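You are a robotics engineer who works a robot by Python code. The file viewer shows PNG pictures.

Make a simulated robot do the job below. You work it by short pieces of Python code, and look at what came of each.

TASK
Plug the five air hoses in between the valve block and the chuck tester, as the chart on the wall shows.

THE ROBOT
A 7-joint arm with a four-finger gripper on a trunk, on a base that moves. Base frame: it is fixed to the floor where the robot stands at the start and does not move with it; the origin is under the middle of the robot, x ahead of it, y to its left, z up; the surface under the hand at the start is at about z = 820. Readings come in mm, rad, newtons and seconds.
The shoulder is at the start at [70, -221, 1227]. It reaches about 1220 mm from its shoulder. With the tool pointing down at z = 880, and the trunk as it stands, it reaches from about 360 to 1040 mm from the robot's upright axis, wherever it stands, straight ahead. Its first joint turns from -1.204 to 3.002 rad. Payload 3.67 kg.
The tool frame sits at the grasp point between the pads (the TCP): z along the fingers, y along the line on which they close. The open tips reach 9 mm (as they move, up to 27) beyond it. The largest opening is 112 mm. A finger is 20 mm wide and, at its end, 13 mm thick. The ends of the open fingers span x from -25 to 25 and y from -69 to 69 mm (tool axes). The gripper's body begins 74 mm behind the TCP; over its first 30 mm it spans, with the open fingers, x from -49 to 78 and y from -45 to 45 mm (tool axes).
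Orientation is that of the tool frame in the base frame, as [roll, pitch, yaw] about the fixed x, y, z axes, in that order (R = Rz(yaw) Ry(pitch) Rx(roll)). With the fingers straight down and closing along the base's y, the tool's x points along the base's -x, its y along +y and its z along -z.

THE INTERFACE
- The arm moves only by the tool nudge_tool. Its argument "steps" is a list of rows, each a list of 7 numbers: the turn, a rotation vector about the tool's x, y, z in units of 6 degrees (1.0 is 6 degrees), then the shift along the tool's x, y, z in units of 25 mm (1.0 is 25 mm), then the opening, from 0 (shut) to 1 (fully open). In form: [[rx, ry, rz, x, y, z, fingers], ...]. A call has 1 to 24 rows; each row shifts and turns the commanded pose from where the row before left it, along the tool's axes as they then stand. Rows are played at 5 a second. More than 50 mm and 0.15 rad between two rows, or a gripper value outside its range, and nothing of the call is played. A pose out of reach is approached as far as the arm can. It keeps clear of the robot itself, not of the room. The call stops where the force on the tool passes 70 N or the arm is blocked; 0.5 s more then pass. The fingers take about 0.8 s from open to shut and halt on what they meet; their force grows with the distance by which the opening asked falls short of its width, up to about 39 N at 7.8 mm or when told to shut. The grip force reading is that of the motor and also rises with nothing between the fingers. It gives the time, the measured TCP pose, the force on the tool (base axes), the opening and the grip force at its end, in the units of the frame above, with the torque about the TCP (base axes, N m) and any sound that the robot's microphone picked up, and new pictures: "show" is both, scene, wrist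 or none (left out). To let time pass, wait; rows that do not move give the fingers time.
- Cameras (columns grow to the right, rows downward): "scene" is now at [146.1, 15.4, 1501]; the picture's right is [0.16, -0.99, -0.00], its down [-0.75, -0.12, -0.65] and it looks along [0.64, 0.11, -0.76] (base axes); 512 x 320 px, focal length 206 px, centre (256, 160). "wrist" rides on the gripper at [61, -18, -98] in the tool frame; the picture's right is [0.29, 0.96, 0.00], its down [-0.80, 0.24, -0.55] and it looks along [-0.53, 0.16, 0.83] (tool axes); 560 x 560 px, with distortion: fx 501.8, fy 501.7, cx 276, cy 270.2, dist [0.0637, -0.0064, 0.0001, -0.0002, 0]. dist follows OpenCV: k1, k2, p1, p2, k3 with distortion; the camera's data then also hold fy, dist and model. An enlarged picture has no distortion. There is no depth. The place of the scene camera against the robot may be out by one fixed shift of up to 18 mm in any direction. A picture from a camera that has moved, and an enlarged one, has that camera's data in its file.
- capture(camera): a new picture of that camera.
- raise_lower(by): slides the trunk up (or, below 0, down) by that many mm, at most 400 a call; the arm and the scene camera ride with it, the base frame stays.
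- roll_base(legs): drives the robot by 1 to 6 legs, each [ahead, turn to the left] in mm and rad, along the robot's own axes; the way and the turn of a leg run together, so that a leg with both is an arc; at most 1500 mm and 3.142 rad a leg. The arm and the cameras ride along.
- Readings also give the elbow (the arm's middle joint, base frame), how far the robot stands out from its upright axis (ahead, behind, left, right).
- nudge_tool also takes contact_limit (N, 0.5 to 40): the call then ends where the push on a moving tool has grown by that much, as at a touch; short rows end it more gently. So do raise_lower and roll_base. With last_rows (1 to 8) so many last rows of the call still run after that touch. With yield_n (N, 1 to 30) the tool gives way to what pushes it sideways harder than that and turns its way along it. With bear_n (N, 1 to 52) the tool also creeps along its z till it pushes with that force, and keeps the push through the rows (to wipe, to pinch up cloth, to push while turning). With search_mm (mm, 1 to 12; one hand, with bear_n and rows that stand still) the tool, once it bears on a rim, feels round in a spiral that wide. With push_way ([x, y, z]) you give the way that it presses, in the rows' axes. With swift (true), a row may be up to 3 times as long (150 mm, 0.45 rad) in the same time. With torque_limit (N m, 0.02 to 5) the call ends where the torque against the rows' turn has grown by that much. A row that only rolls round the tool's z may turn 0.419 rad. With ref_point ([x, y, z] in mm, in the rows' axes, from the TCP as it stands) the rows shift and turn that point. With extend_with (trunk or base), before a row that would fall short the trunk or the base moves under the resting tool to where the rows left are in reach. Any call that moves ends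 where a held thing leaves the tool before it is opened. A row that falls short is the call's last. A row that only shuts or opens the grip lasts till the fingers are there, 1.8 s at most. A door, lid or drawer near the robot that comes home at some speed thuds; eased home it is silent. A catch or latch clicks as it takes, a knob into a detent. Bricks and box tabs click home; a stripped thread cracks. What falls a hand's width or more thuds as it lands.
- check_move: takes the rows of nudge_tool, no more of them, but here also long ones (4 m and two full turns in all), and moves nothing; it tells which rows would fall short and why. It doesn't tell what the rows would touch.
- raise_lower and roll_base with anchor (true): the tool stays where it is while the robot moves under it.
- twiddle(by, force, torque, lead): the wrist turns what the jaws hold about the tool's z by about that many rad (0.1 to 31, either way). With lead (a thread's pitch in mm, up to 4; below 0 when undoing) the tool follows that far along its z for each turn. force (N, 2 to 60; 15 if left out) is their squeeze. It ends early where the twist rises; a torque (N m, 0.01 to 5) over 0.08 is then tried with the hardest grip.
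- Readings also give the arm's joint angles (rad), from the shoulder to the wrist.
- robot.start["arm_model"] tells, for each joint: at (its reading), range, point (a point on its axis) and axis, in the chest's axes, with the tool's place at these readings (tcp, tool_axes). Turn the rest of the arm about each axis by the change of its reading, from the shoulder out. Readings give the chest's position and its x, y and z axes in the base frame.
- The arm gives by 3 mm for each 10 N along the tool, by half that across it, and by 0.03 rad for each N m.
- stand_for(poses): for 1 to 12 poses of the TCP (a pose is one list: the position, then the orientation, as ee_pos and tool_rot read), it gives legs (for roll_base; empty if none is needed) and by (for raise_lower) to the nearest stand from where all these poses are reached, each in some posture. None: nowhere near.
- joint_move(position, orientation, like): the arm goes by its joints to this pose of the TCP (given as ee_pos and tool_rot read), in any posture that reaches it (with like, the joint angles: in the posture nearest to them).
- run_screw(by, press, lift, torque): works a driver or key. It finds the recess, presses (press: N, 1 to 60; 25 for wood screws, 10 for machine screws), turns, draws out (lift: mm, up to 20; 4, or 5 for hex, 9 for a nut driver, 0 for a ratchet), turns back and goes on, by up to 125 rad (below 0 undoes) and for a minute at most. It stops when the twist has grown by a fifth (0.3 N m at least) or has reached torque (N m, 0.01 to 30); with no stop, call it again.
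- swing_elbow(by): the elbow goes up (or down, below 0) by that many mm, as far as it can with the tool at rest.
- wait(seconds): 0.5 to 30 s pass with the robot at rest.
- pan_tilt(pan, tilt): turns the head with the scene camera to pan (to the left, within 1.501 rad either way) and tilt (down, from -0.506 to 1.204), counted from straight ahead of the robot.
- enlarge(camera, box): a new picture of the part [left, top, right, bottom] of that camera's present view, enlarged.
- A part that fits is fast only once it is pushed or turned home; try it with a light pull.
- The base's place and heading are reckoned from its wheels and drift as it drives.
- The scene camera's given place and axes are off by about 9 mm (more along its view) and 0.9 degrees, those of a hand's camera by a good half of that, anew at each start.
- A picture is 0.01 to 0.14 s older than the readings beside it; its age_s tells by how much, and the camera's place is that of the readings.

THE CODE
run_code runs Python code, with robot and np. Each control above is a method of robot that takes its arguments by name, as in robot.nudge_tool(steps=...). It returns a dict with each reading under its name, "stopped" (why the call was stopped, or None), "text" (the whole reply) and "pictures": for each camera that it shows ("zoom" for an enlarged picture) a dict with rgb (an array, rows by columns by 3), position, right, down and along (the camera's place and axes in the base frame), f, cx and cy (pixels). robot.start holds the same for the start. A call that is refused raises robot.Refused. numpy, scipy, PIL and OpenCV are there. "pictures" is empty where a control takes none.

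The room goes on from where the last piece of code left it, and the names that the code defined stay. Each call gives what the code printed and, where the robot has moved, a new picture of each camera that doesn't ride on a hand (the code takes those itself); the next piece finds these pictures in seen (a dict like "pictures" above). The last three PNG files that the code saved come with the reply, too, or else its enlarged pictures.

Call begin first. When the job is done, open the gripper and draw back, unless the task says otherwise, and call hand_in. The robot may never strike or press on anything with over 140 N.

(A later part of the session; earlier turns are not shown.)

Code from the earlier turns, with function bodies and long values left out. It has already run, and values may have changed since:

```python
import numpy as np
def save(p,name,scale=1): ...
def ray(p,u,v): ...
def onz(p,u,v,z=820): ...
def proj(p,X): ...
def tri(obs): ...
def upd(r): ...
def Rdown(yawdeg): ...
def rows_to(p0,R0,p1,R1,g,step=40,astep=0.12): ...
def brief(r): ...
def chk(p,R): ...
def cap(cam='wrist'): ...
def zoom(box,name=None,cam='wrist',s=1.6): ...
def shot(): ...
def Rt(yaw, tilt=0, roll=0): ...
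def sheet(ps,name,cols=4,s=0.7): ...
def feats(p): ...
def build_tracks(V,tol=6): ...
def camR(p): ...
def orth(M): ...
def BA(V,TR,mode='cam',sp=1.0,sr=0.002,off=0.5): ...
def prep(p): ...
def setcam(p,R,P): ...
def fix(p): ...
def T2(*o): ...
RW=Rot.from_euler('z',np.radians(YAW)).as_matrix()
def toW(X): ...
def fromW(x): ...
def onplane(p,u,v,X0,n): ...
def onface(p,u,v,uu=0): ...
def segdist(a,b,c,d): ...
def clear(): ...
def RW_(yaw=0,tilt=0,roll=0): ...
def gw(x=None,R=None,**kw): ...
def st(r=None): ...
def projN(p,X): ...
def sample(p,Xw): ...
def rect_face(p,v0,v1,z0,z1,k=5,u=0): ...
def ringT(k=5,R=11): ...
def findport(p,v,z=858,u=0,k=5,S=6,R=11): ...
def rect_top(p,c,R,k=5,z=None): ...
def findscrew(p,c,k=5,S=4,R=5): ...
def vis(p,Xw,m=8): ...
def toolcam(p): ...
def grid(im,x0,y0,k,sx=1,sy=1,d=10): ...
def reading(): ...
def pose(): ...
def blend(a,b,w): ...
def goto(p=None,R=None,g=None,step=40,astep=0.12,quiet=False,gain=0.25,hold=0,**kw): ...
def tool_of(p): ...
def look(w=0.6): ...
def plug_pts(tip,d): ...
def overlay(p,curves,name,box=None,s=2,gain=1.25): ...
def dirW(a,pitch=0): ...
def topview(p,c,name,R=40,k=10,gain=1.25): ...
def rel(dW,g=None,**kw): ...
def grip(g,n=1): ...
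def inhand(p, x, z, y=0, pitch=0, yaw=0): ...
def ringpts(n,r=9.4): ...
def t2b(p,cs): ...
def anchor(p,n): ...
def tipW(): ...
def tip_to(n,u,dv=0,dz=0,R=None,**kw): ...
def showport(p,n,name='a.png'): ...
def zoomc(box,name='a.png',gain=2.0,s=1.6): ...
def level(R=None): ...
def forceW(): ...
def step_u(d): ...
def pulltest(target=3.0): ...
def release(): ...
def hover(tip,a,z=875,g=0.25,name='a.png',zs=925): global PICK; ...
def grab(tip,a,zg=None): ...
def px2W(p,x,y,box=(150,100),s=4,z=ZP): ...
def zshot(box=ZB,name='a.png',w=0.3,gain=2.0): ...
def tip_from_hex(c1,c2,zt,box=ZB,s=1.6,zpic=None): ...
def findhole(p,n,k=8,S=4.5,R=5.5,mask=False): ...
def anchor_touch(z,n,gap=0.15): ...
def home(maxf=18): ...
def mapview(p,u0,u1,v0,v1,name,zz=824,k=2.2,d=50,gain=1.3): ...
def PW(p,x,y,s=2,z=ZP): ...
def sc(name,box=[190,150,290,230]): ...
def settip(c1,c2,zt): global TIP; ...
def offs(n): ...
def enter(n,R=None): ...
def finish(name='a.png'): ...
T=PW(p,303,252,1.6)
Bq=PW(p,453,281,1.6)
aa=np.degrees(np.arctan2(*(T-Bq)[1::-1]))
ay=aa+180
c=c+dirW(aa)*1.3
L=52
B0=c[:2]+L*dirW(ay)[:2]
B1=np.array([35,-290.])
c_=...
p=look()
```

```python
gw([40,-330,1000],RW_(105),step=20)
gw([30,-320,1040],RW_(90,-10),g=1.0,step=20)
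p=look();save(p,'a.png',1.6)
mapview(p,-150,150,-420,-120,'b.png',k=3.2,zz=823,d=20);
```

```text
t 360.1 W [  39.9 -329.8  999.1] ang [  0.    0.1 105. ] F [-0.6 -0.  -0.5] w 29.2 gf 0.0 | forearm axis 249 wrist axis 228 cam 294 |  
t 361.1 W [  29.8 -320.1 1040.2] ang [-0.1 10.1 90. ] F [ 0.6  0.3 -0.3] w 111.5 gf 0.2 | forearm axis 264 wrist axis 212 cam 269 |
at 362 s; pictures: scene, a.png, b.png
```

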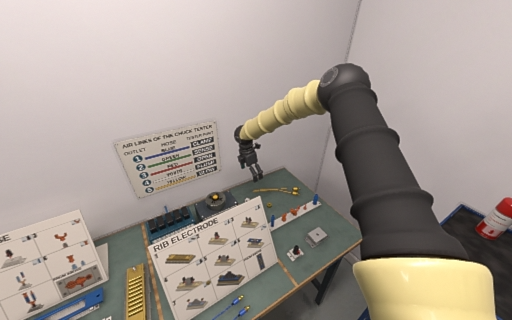

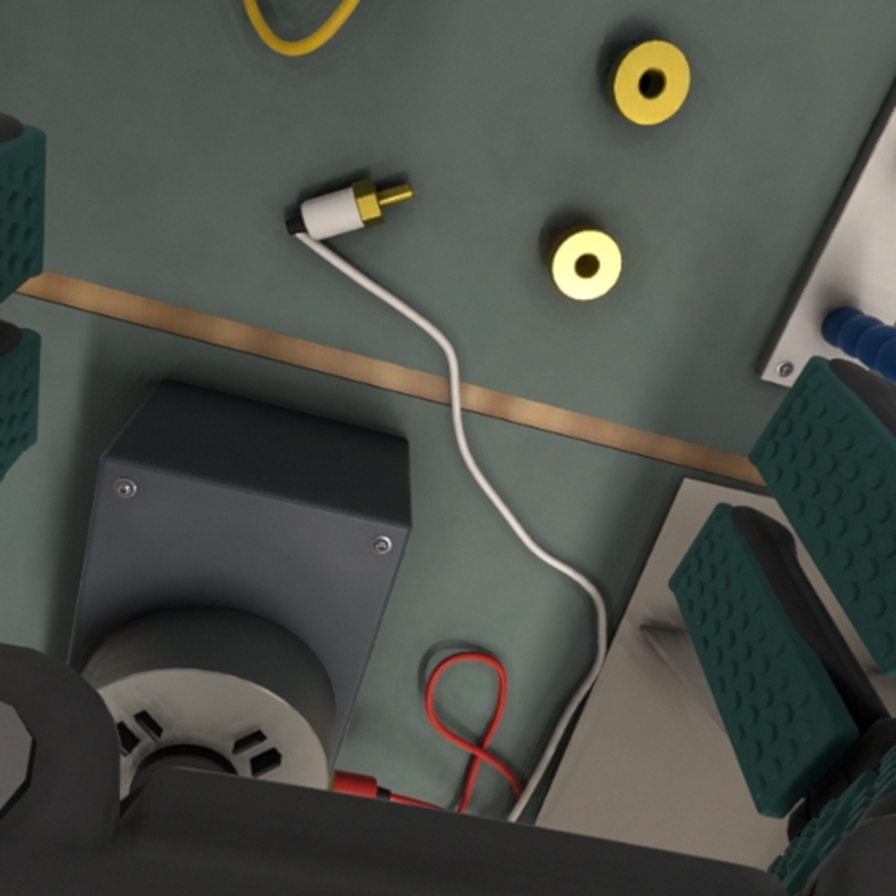

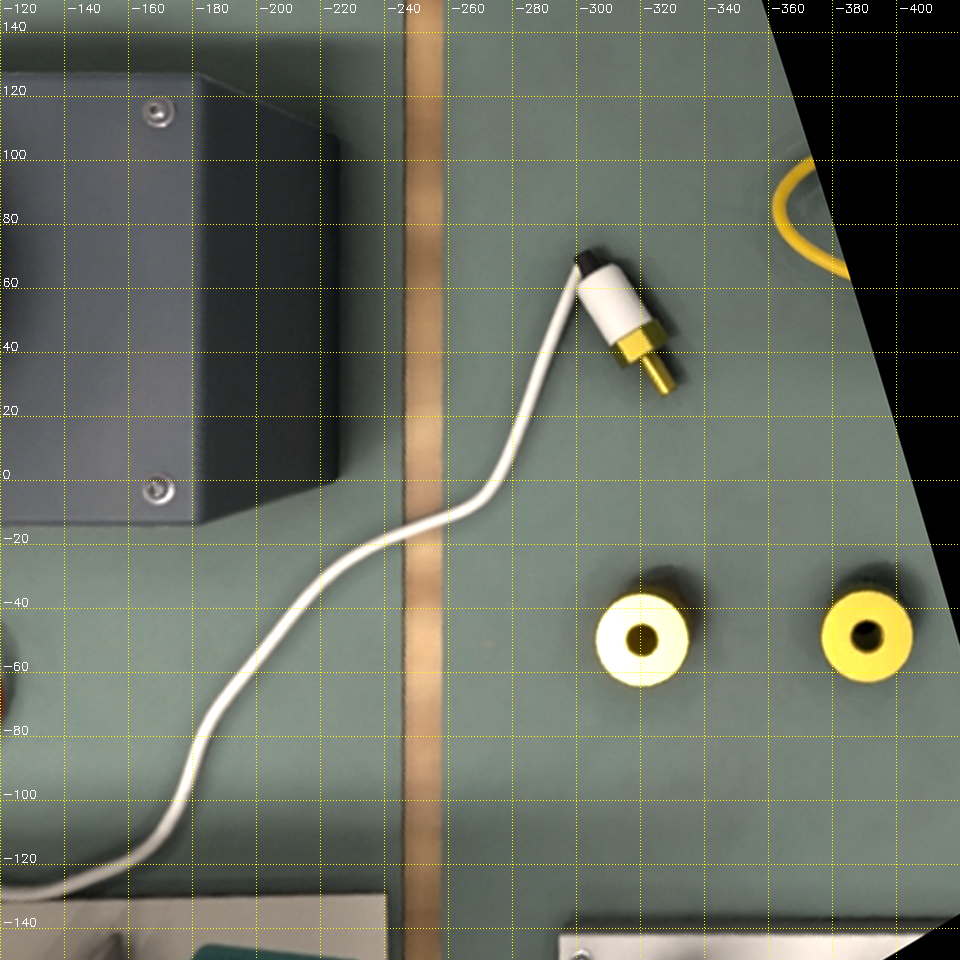

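```python
ah=-21.0
boot=np.array([68,-301.3,0]);c=boot-56*dirW(ah);print(c)
gw([c[0],c[1],990],RW_(ah),g=0.135,step=20)
gw([c[0],c[1],872],RW_(ah),step=12,contact_limit=4)
p=look(0.5);st()
ln=np.array([fromW([*(c[:2]+s*dirW(ah)[:2]),822]) for s in (-25,25)])
overlay(p,[ln],'a.png',[130,50,400,400],3,1.3);
```

```text
[  15.719 -281.231    0.   ]
t 365.9 W [  15.8 -281.1  990. ] ang [ -0.    0.1 -21.1] F [-0.3 -0.4 -0.2] w 14.8 gf 0.1 | forearm axis 226 wrist axis 190 cam 118 |  
t 371.2 W [  16.1 -281.7  872.2] ang [ -0.1  -0.  -21. ] F [-0.9  0.3 -1. ] w 14.8 gf 0.0 | forearm axis 153 wrist axis 190 cam 150 |  
t 372.2 W [  16.7 -282.1  872.4] ang [ -0.1  -0.1 -21.1] F [ 0.5 -0.4  0.3] w 14.8 gf 0.1 | forearm axis 153 wrist axis 191 cam 151 |
at 372 s; pictures: scene, a.png
```

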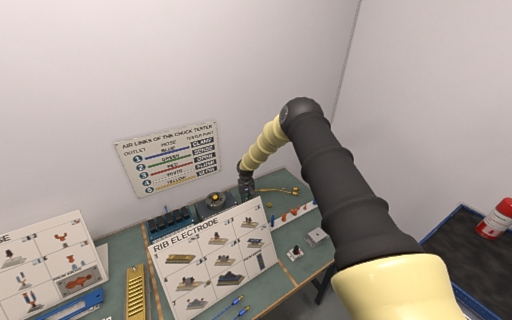

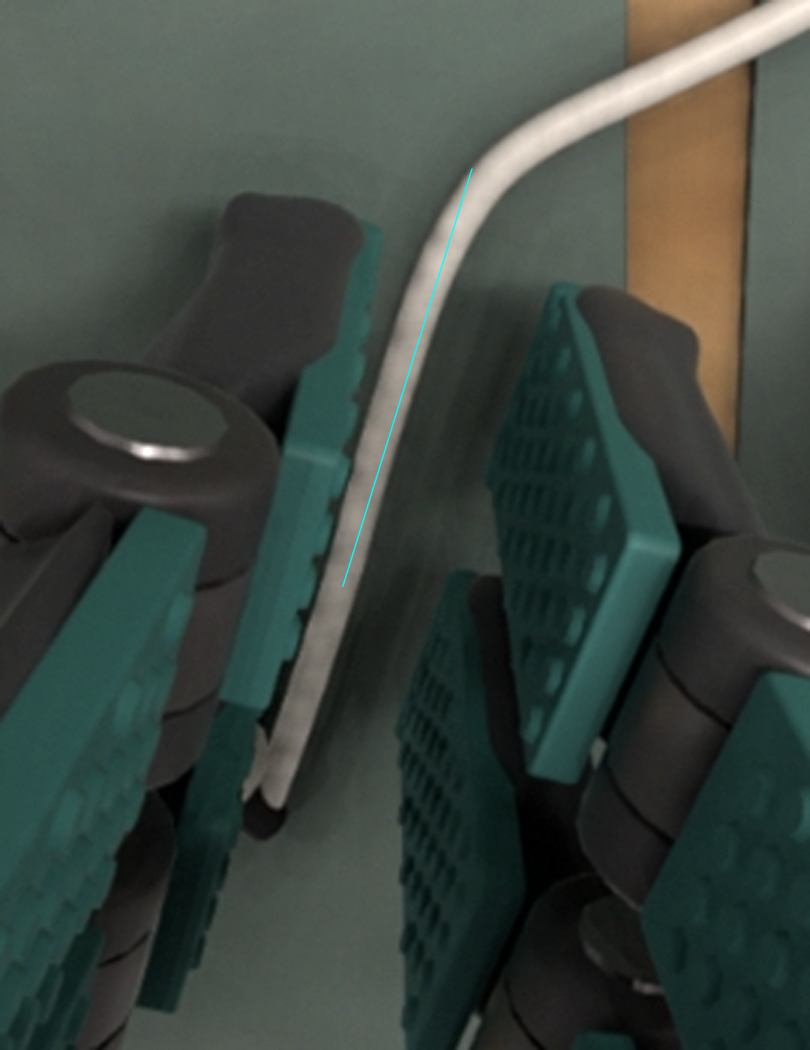

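```python
gw([c[0],c[1],855],step=5,contact_limit=4)
r=gw([c[0],c[1],846],step=1,contact_limit=3)
rel([0,0,0.5])
grip(0.0,4)
p=look();save(p,'a.png',1.6)
rel([0,0,40],step=4)
sc('b.png',[225,160,285,205])
rel([20,-7,45],step=4)
robot.wait(seconds=1)
sc('c.png',[225,160,285,205])
```

```text
t 373.5 W [  15.6 -280.9  855.2] ang [ -0.1  -0.1 -21.1] F [-0.2 -0.1 -0.2] w 14.8 gf 0.1 | forearm axis 143 wrist axis 190 cam 161 |  
t 376.0 W [  15.4 -280.4  846.2] ang [ -0.1  -0.1 -21.1] F [-0.5  0.3  0.3] w 14.8 gf 0.2 | forearm axis 138 wrist axis 190 cam 167 |  
t 376.2 W [  15.2 -279.8  846.8] ang [ -0.1  -0.1 -21.1] F [ 0.  -0.5  1.5] w 14.8 gf 0.0 | forearm axis 138 wrist axis 189 cam 166 |  
t 377.6 W [  15.2 -279.8  846.8] ang [ -0.1  -0.1 -21.1] F [-0.1  0.6  0.5] w 3.6 gf 39.9 | forearm axis 138 wrist axis 189 cam 166 |  
t 381.3 W [  15.  -279.1  886.8] ang [ -0.1  -0.1 -21.1] F [-0.3  0.9 -1.1] w 3.3 gf 39.1 | forearm axis 161 wrist axis 189 cam 140 |  
t 384.9 W [  35.2 -286.2  931.5] ang [ -0.1  -0.1 -21.1] F [-0.2 -0.4  0.3] w 3.3 gf 38.9 | forearm axis 199 wrist axis 210 cam 141 |
at 386 s; pictures: scene, a.png, b.png, c.png
```

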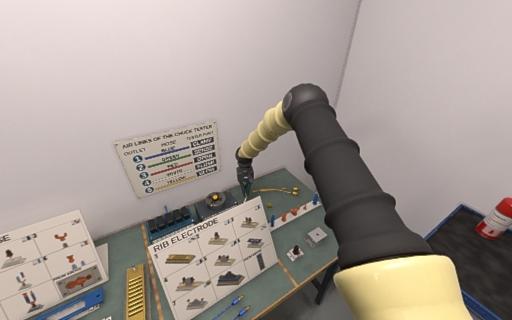

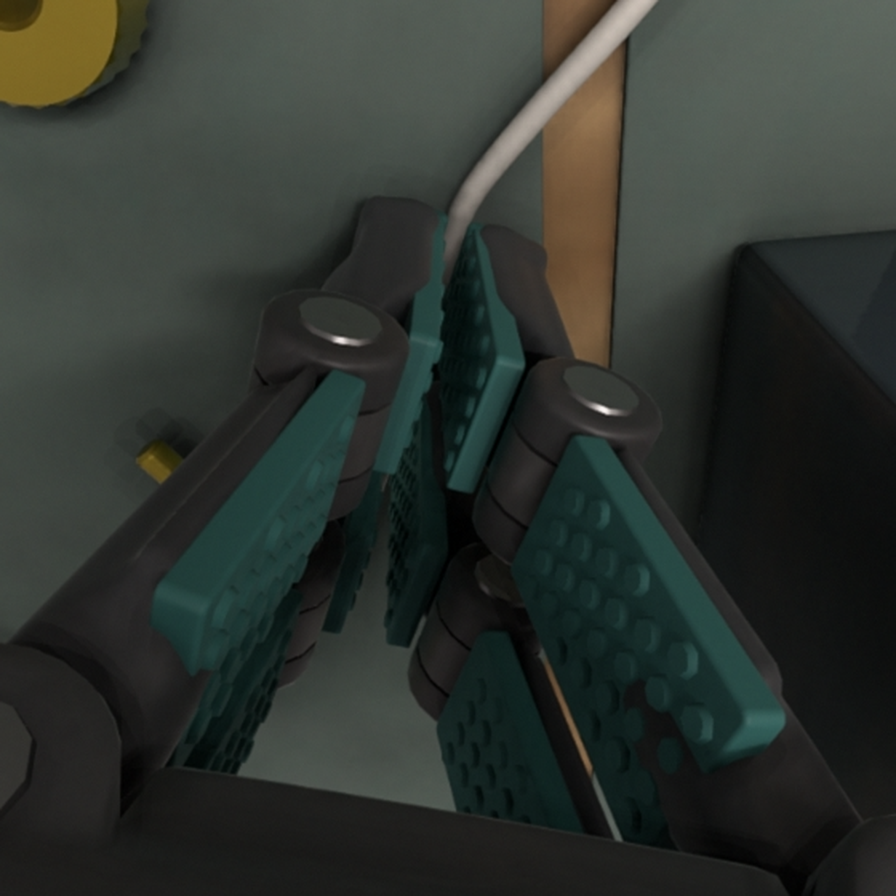

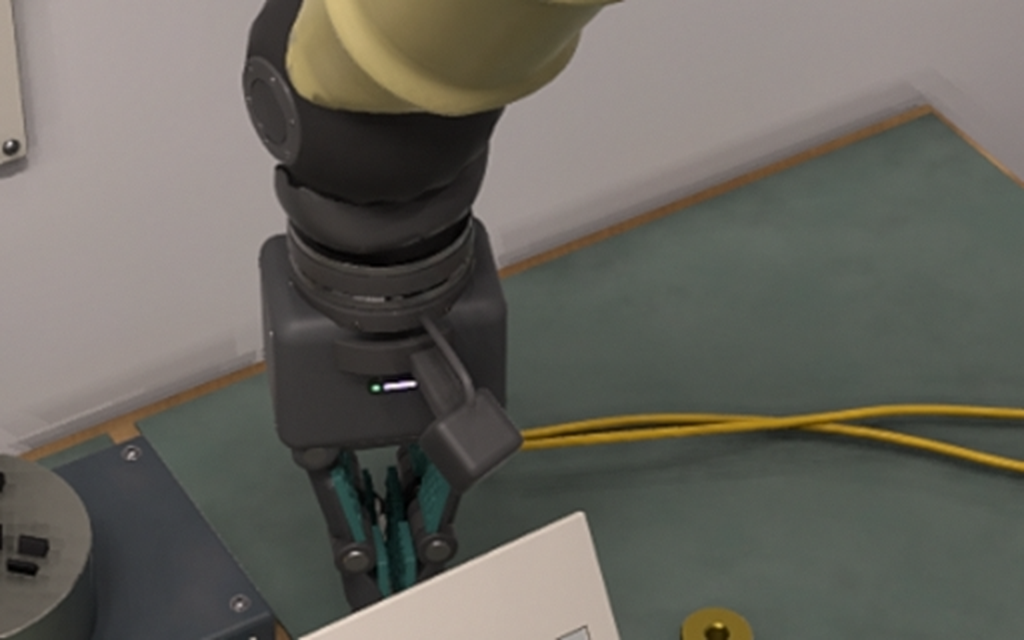

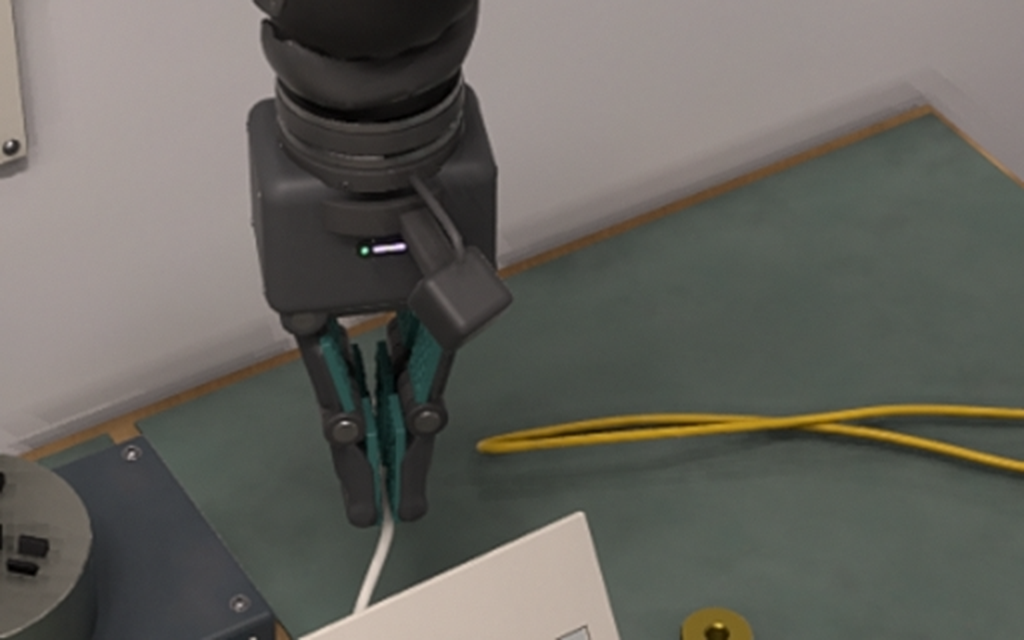

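```python
gw([40,-285,960],RW_(-70),step=5,astep=0.06)
robot.wait(seconds=1.5)
sc('c.png',[225,160,285,205])
p=look();save(p,'a.png',1.6)
```

```text
t 389.4 W [  39.8 -285.4  960.2] ang [  0.   0. -70.] F [-0.3 -0.2 -0.1] w 3.3 gf 38.8 | forearm axis 222 wrist axis 214 cam 166 |
at 392 s; pictures: scene, c.png, a.png
```

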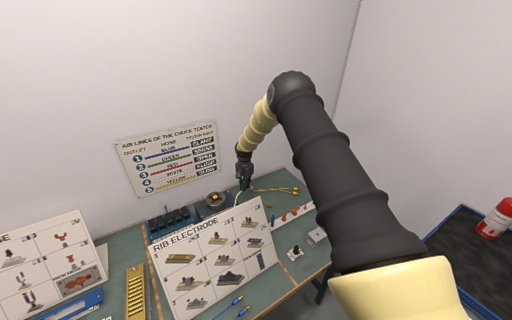

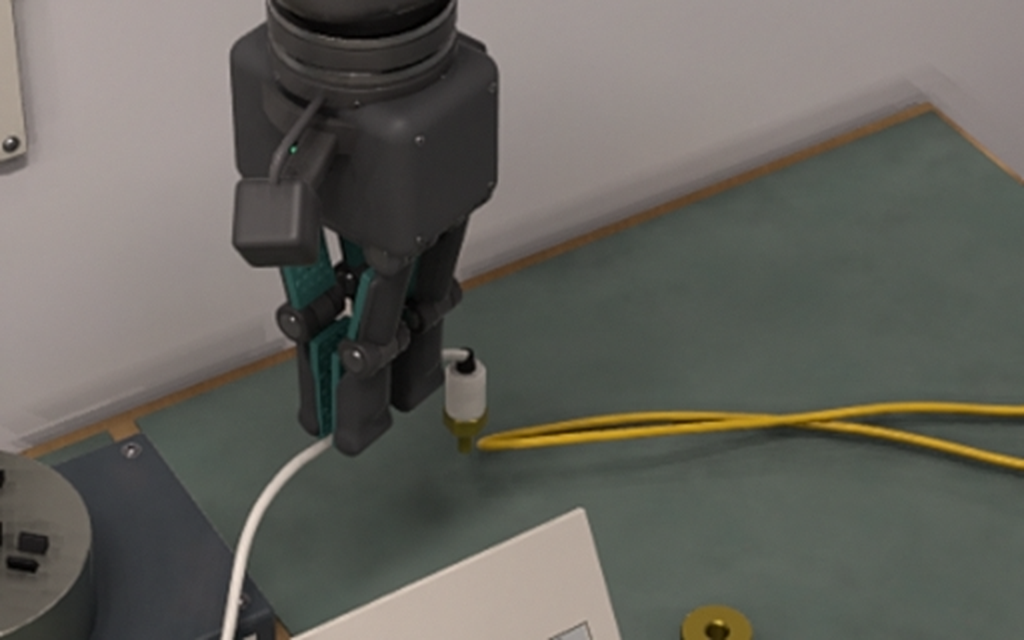

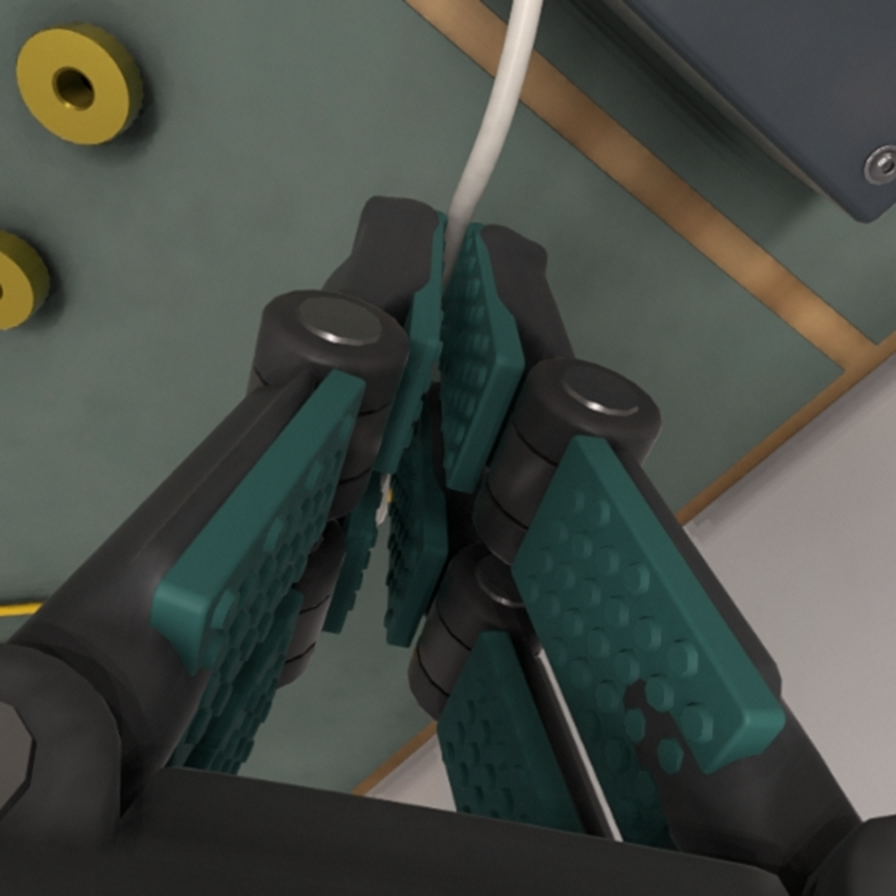

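```python
gw([66,-308,925],RW_(-23),step=5,astep=0.06)
robot.wait(seconds=1.5)
gw([62,-306.5,903],step=4)
gw([30,-293,888],step=3)
gw([-8,-277,852],step=3,contact_limit=5)
grip(0.15,3)
rel([0,0,50],step=8)
gw([0,-290,1000],RW_(-23),step=15)
gw(g=1.0,hold=3)
p=look();save(p,'a.png',1.6)
mapview(p,-60,180,-420,-180,'b.png',k=4,zz=828,d=20);
```

```text
t 395.4 W [  66.  -308.   925.3] ang [ -0.    0.  -23.1] F [-0.4 -0.8  0.3] w 3.3 gf 38.6 | forearm axis 211 wrist axis 245 cam 177 |  
t 398.5 W [  61.9 -306.5  903.1] ang [ -0.1   0.1 -23.1] F [ 0.1 -0.3  0.4] w 3.3 gf 39.1 | forearm axis 194 wrist axis 241 cam 179 |  
t 401.4 W [  29.6 -293.   887.7] ang [ -0.1   0.1 -23.1] F [ 0.5 -0.6  0. ] w 3.3 gf 39.2 | forearm axis 171 wrist axis 207 cam 154 |  
t 405.7 W [  -8.5 -276.5  852.1] ang [ -0.1   0.1 -23.2] F [ 0.7 -1.  -0.3] w 3.3 gf 38.4 | forearm axis 128 wrist axis 166 cam 147 |  
t 407.1 W [  -8.5 -276.5  852.1] ang [ -0.1   0.1 -23.2] F [0.  0.  0.8] w 16.9 gf 0.1 | forearm axis 128 wrist axis 166 cam 147 |  
t 408.9 W [  -8.7 -276.2  902. ] ang [ -0.1   0.1 -23.2] F [-0.3 -0.2 -0.6] w 16.9 gf 0.1 | forearm axis 156 wrist axis 166 cam 112 |  
t 410.8 W [   0.1 -290.5  999.6] ang [ -0.    0.  -23.1] F [ 0.2 -0.  -0.3] w 16.9 gf 0.1 | forearm axis 224 wrist axis 177 cam 109 |  
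t 412.3 W [   0.3 -290.9  999.2] ang [  0.1   0.  -23. ] F [ 1.3 -0.5 -0.3] w 112.2 gf 0.1 | forearm axis 224 wrist axis 178 cam 109 |
at 413 s; pictures: scene, a.png, b.png
```

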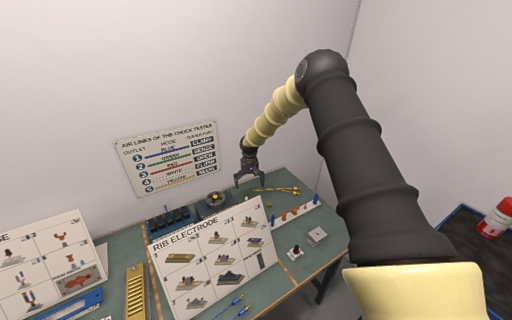

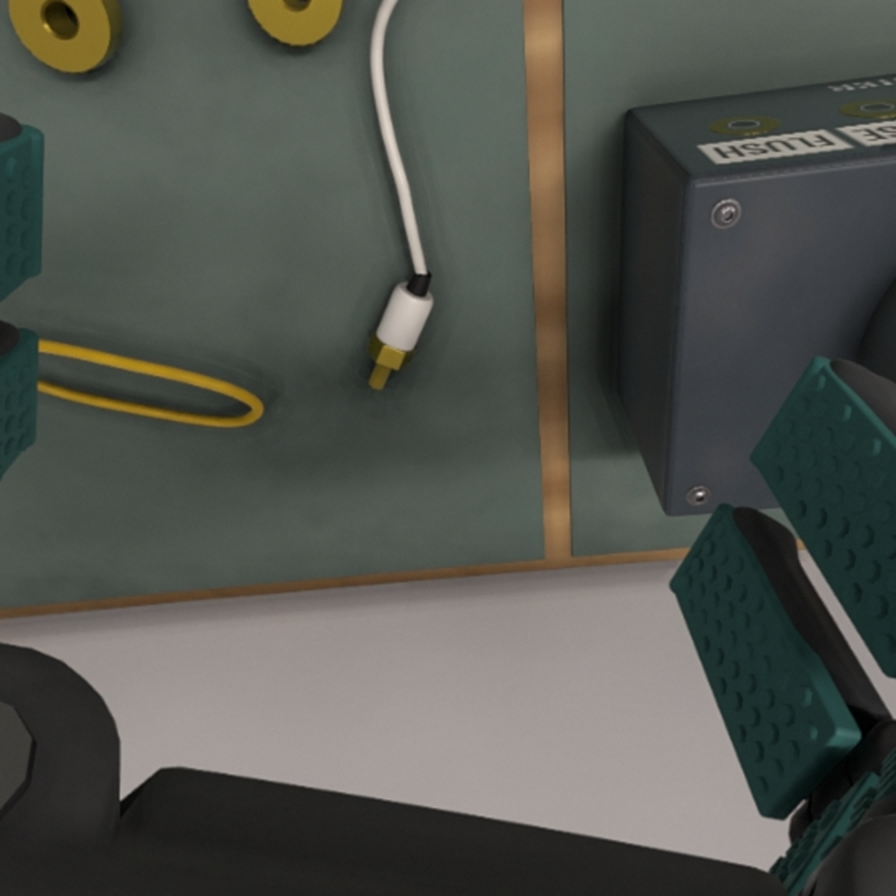

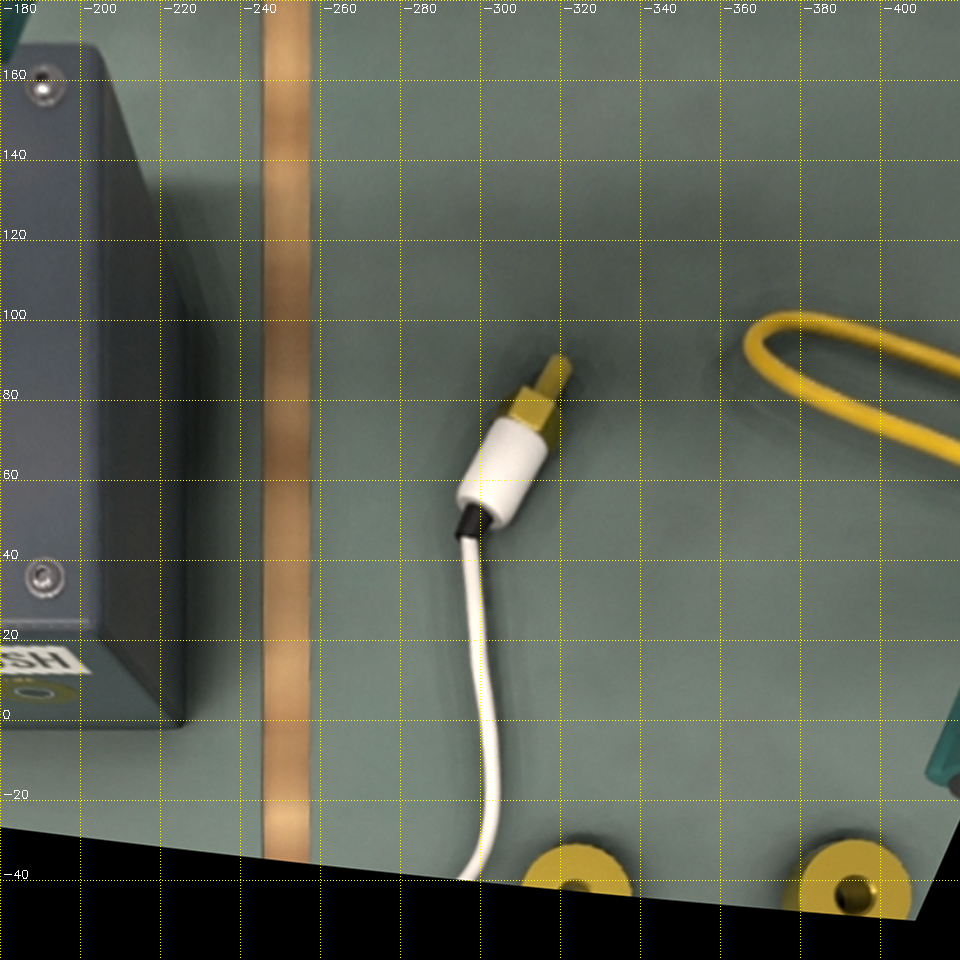

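```python
gw(g=0.28,hold=2)
p=hover([89.7,-320.3],-28.3,g=0.28)
```

```text
t 414.7 W [   0.8 -291.8  998.5] ang [  0.3   0.1 -22.9] F [-0.  -0.2 -0.4] w 31.2 gf 0.3 | forearm axis 224 wrist axis 178 cam 110 |  
t 416.2 W [  51.6 -299.6  925.4] ang [ -0.1   0.  -28.3] F [ 1.3 -0.3 -0.1] w 31.2 gf 0.1 | forearm axis 205 wrist axis 229 cam 160 |  
t 419.4 W [  51.1 -299.7  874.8] ang [ -0.1  -0.  -28.3] F [-0.7  0.1 -0.6] w 31.2 gf 0.3 | forearm axis 173 wrist axis 229 cam 179 |  
t 420.4 W [  50.5 -299.3  874.7] ang [ -0.1   0.  -28.2] F [ 0.4 -1.  -0.6] w 31.2 gf 0.1 | forearm axis 173 wrist axis 228 cam 179 |
at 420 s; pictures: scene, a.png
```

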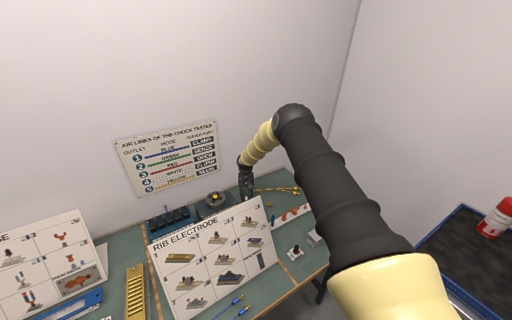

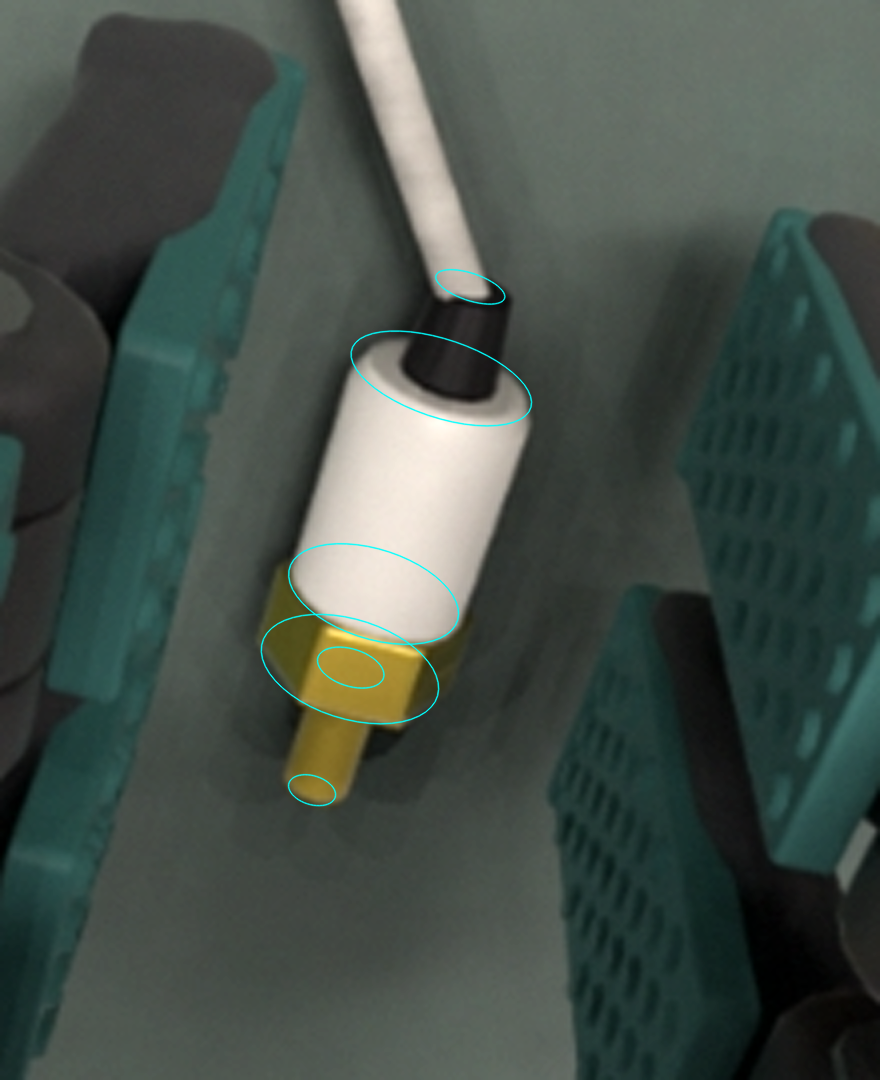

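```python
t=px2W(p,315,792)
grab(t+0.5*dirW(-28.3),-28.3)
ZT=toW(pose()[0])[2]-828;print(ZT)
gw([40,-290,965],step=10)
gw([-56,-215,965],RW_(0),step=10,astep=0.08)
gw([-56,-199.7,905],RW_(0),step=10)
p,z=zshot(w=0.5,gain=1.5);save(p,'w.png',1.6)
```

```text
t 421.5 W [  52.2 -300.2  860.3] ang [  0.   -0.  -28.3] F [-0.4  0.2 -0.7] w 31.2 gf 0.1 | forearm axis 163 wrist axis 230 cam 188 |  
t 423.0 W [  52.4 -299.9  850.2] ang [  0.   -0.1 -28.4] F [ 0.8 -0.1 -0.3] w 31.2 gf 0.1 | forearm axis 156 wrist axis 230 cam 194 |  
t 424.0 W [  52.6 -300.   850.8] ang [  0.   -0.1 -28.4] F [-0.1  0.3  0.8] w 31.2 gf 0.1 | forearm axis 157 wrist axis 230 cam 194 |  
t 424.9 W [  52.6 -300.   850.8] ang [  0.   -0.1 -28.4] F [ 0.   0.1 -0.3] w 17.8 gf 13.3 | forearm axis 157 wrist axis 230 cam 194 |  
t 425.8 W [  52.6 -300.   850.8] ang [  0.   -0.1 -28.4] F [ 0.1 -0.7 -0.1] w 17.8 gf 38.8 | forearm axis 156 wrist axis 230 cam 194 |  
22.83293695576549
t 428.8 W [  39.6 -290.3  965. ] ang [  0.   -0.1 -28.4] F [-0.4 -0.8 -0.8] w 17.8 gf 39.0 | forearm axis 224 wrist axis 215 cam 140 |  
t 431.8 W [ -55.8 -214.5  964.8] ang [-0. -0.  0.] F [-0.3  0.2 -0.9] w 17.8 gf 38.4 | forearm axis 155 wrist axis 115 cam 43 |  
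t 433.6 W [ -56.1 -199.4  904.9] ang [-0. -0.  0.] F [-0.8 -0.4  0.6] w 17.8 gf 38.7 | forearm axis 121 wrist axis 115 cam 75 |
at 435 s; pictures: scene, a.png, w.png
```

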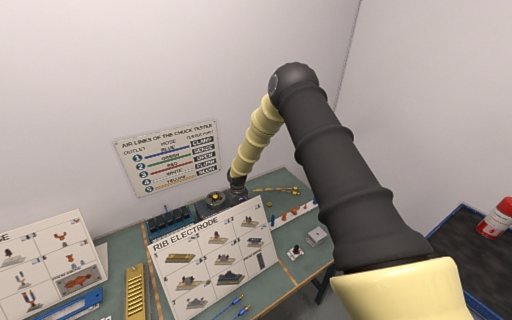

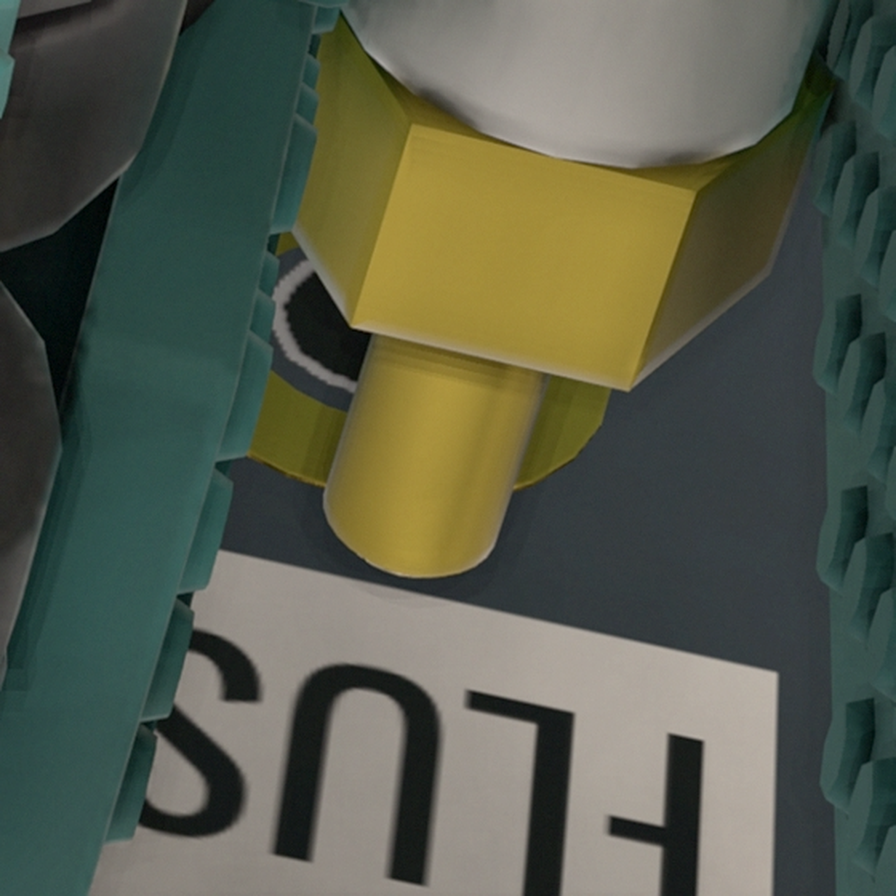

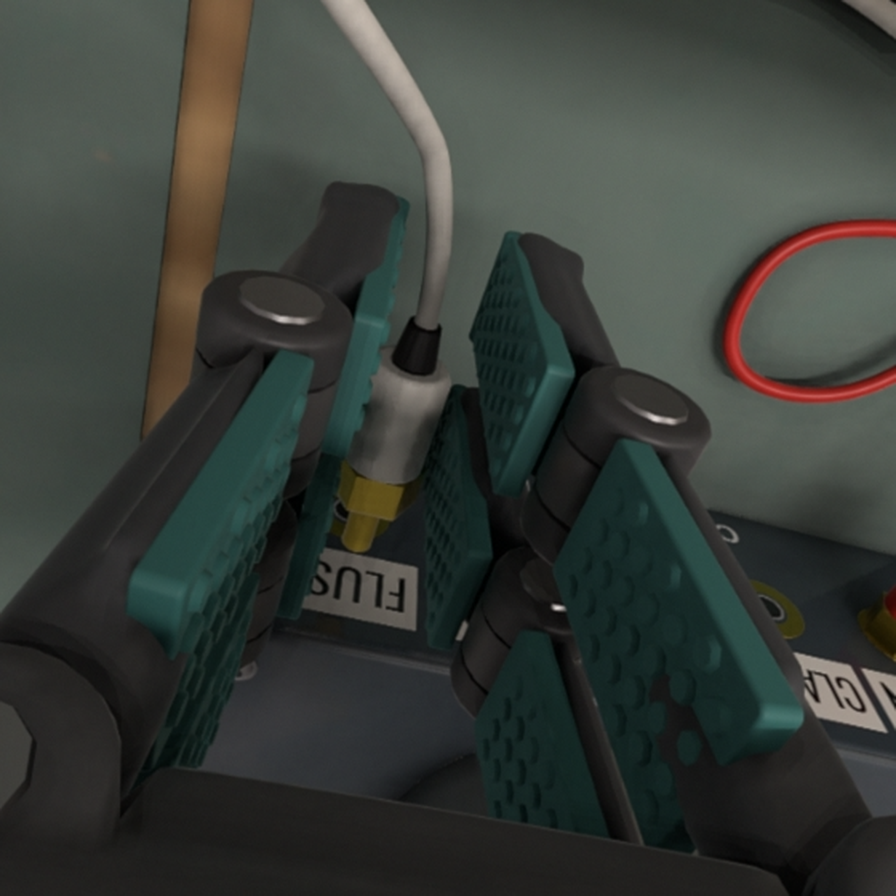

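```python
settip((352,326),(630,390),22.3)
ok=enter('FLUSH');print(ok,offs('FLUSH'),forceW())
if ok: print(finish())
```

```text
TIP [-43.228   0.021  22.3  ]
t 436.3 W [ -52.2 -199.7  882.1] ang [0. 0. 0.] F [ 0.2  0.5 -0.3] w 17.8 gf 39.4 | forearm axis 113 wrist axis 119 cam 97 |  
   tip [-8.  0. -0.]
hole offset [ 0.    0.25 -0.5 ] score 0.94
t 438.3 W [ -47.7 -199.7  882.5] ang [0. 0. 0.] F [ 0.6 -0.2 -0.3] w 17.8 gf 38.8 | forearm axis 116 wrist axis 123 cam 99 |  
   tip [-3.5  0.   0.4]
hole offset [ 0.    -0.25  -0.875] score 0.91
  before [-3.448  0.252  1.226]
t 443.3 W [ -37.7 -199.6  882.9] ang [0.1 0.2 0.2] F [-1.1  0.1  0.5] w 17.8 gf 39.1 | forearm axis 125 wrist axis 134 cam 104 | stopped in row 17: the force on the tool changed by as much as was asked; the commanded pose now lies on the row's line, as far along as the tool got 
   tip [6.495 0.325 0.67 ]
True [6.607 0.221 0.616] [-0.734  1.244  0.55 ]
t 447.7 W [ -33.6 -199.9  883. ] ang [-0.   0.1 -0.1] F [-9.6 -1.1  2. ] w 17.8 gf 38.9 | forearm axis 127 wrist axis 138 cam 106 |  
  depth 10.6 [-10.   -0.9   1.8] False
  >> heard: snap
t 450.7 W [ -30.4 -199.7  883.1] ang [-0.   0.2 -0.1] F [-9.5 -1.   1.9] w 17.8 gf 39.1 | forearm axis 130 wrist axis 141 cam 108 |  
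  depth 13.8 [-10.2  -0.4   2. ] True
t 452.6 W [ -30.1 -199.6  883.1] ang [-0.   0.3 -0. ] F [-14.9   2.2   2.6] w 17.8 gf 38.8 | forearm axis 130 wrist axis 142 cam 108 |  
  depth 14.0 [-14.4   2.4   2.5] True
  back -2.0 F [-9.8  0.5  1.8]
  back -4.0 F [-6.1  0.7  1.2]
  back -5.9 F [-0.5  1.1 -2.1]
  back -6.7 F [ 2.2  0.5 -1.5]
  back -7.0 F [ 3.4  1.6 -2. ]
snap True holds True
t 460.4 W [ -32.  -199.3  882.3] ang [ 0.1  0.  -0. ] F [-0.8 -1.3 -0.1] w 24.2 gf 0.1 | forearm axis 128 wrist axis 139 cam 108 |  
t 461.8 W [ -32.4 -199.4  907.6] ang [ 0.1  0.  -0. ] F [0.8 0.3 0.2] w 24.2 gf 0.1 | forearm axis 141 wrist axis 139 cam 89 |  
True
at 462 s; pictures: scene, b.png, a.png
```

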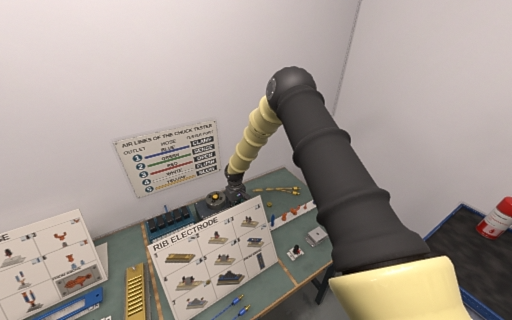

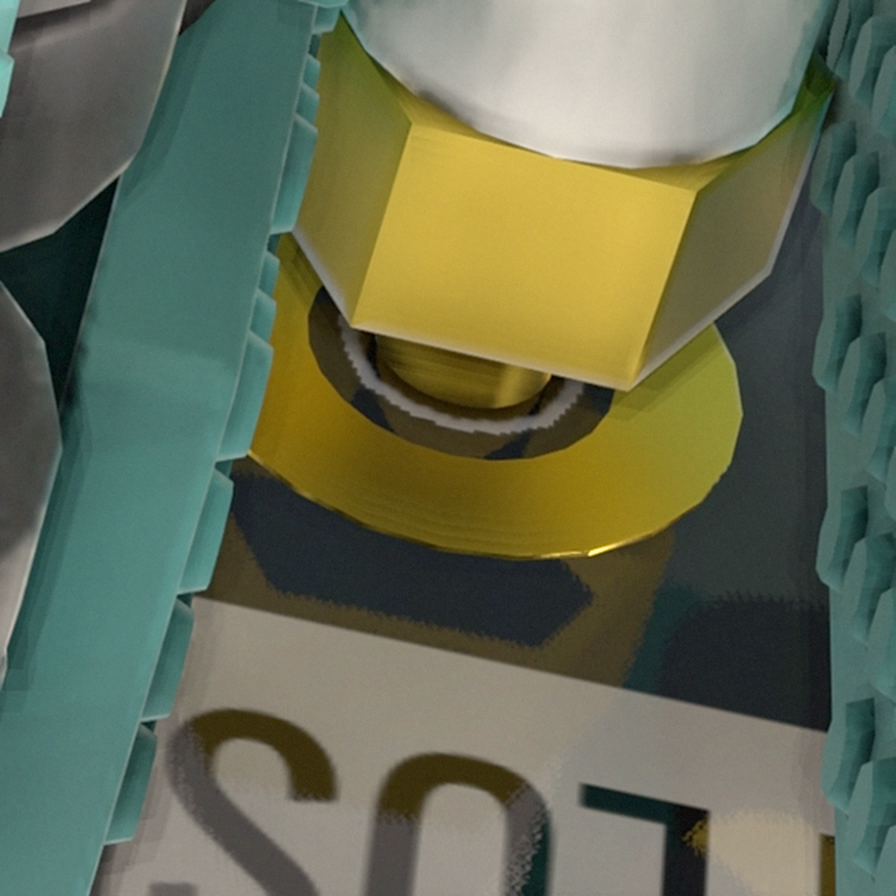

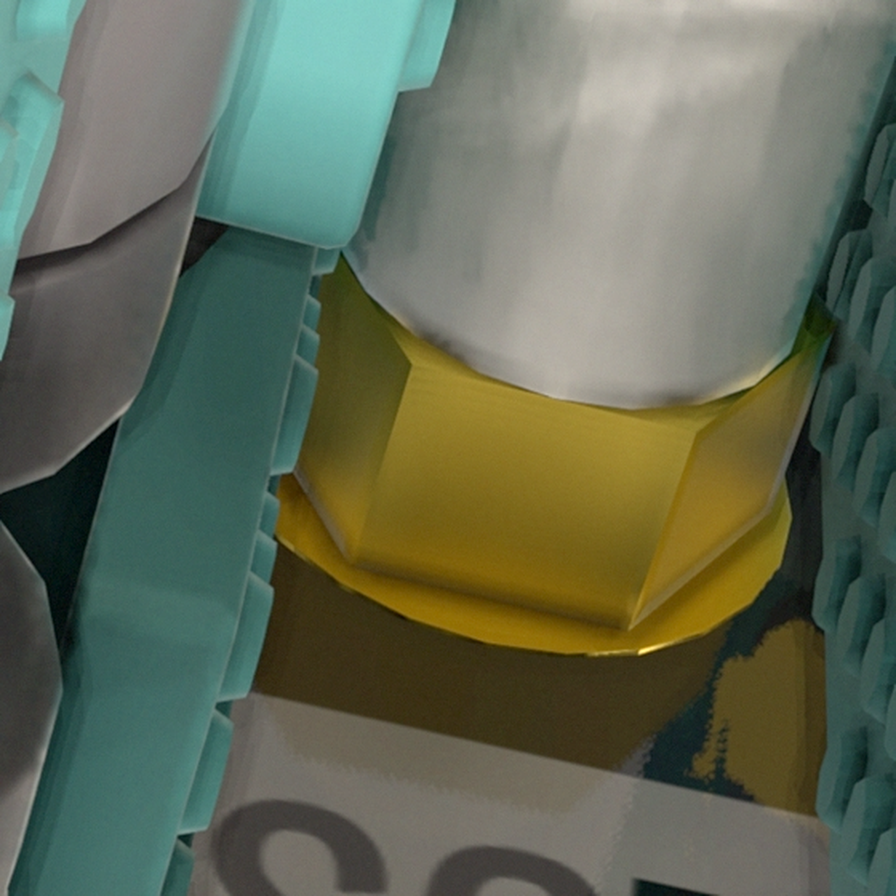

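```python
def out_of_gap(z=1140):
    x=toW(pose()[0])
    gw([-36,x[1],1000],RW_(0),step=25)
    gw([-36,x[1],z],RW_(0),g=1.0,step=30)
out_of_gap()
gw([-60,-20,1230],RW_(-90,-10),step=30)
pg=look();save(pg,'a.png',1.6)
gw([30,-470,1100],RW_(-90,-10),step=30)
p=look();save(p,'b.png',1.6)
mapview(p,-120,180,-690,-350,'c.png',k=2.8,zz=828,d=20);
```

```text
t 463.1 W [ -36.1 -199.4 1000.5] ang [ 0. -0. -0.] F [ 1.   0.5 -0.3] w 24.2 gf 0.1 | forearm axis 194 wrist axis 135 cam 71 |  
t 464.5 W [ -36.1 -199.  1139.5] ang [-0.1 -0.  -0. ] F [ 0.4  1.  -0.3] w 112.0 gf 0.1 | forearm axis 309 wrist axis 147 cam 183 |  
t 467.8 W [ -59.8  -19.7 1229.7] ang [ -0.    9.9 -90.1] F [ 0.3 -0.2  0.4] w 112.0 gf 0.0 | forearm axis 383 wrist axis 188 cam 290 |  
t 472.5 W [  29.5 -470.2 1100.7] ang [ -0.1  10.  -90.1] F [-0.6 -0.   1. ] w 112.0 gf 0.1 | forearm axis 382 wrist axis 304 cam 291 |
at 474 s; pictures: scene, a.png, b.png, c.png
```

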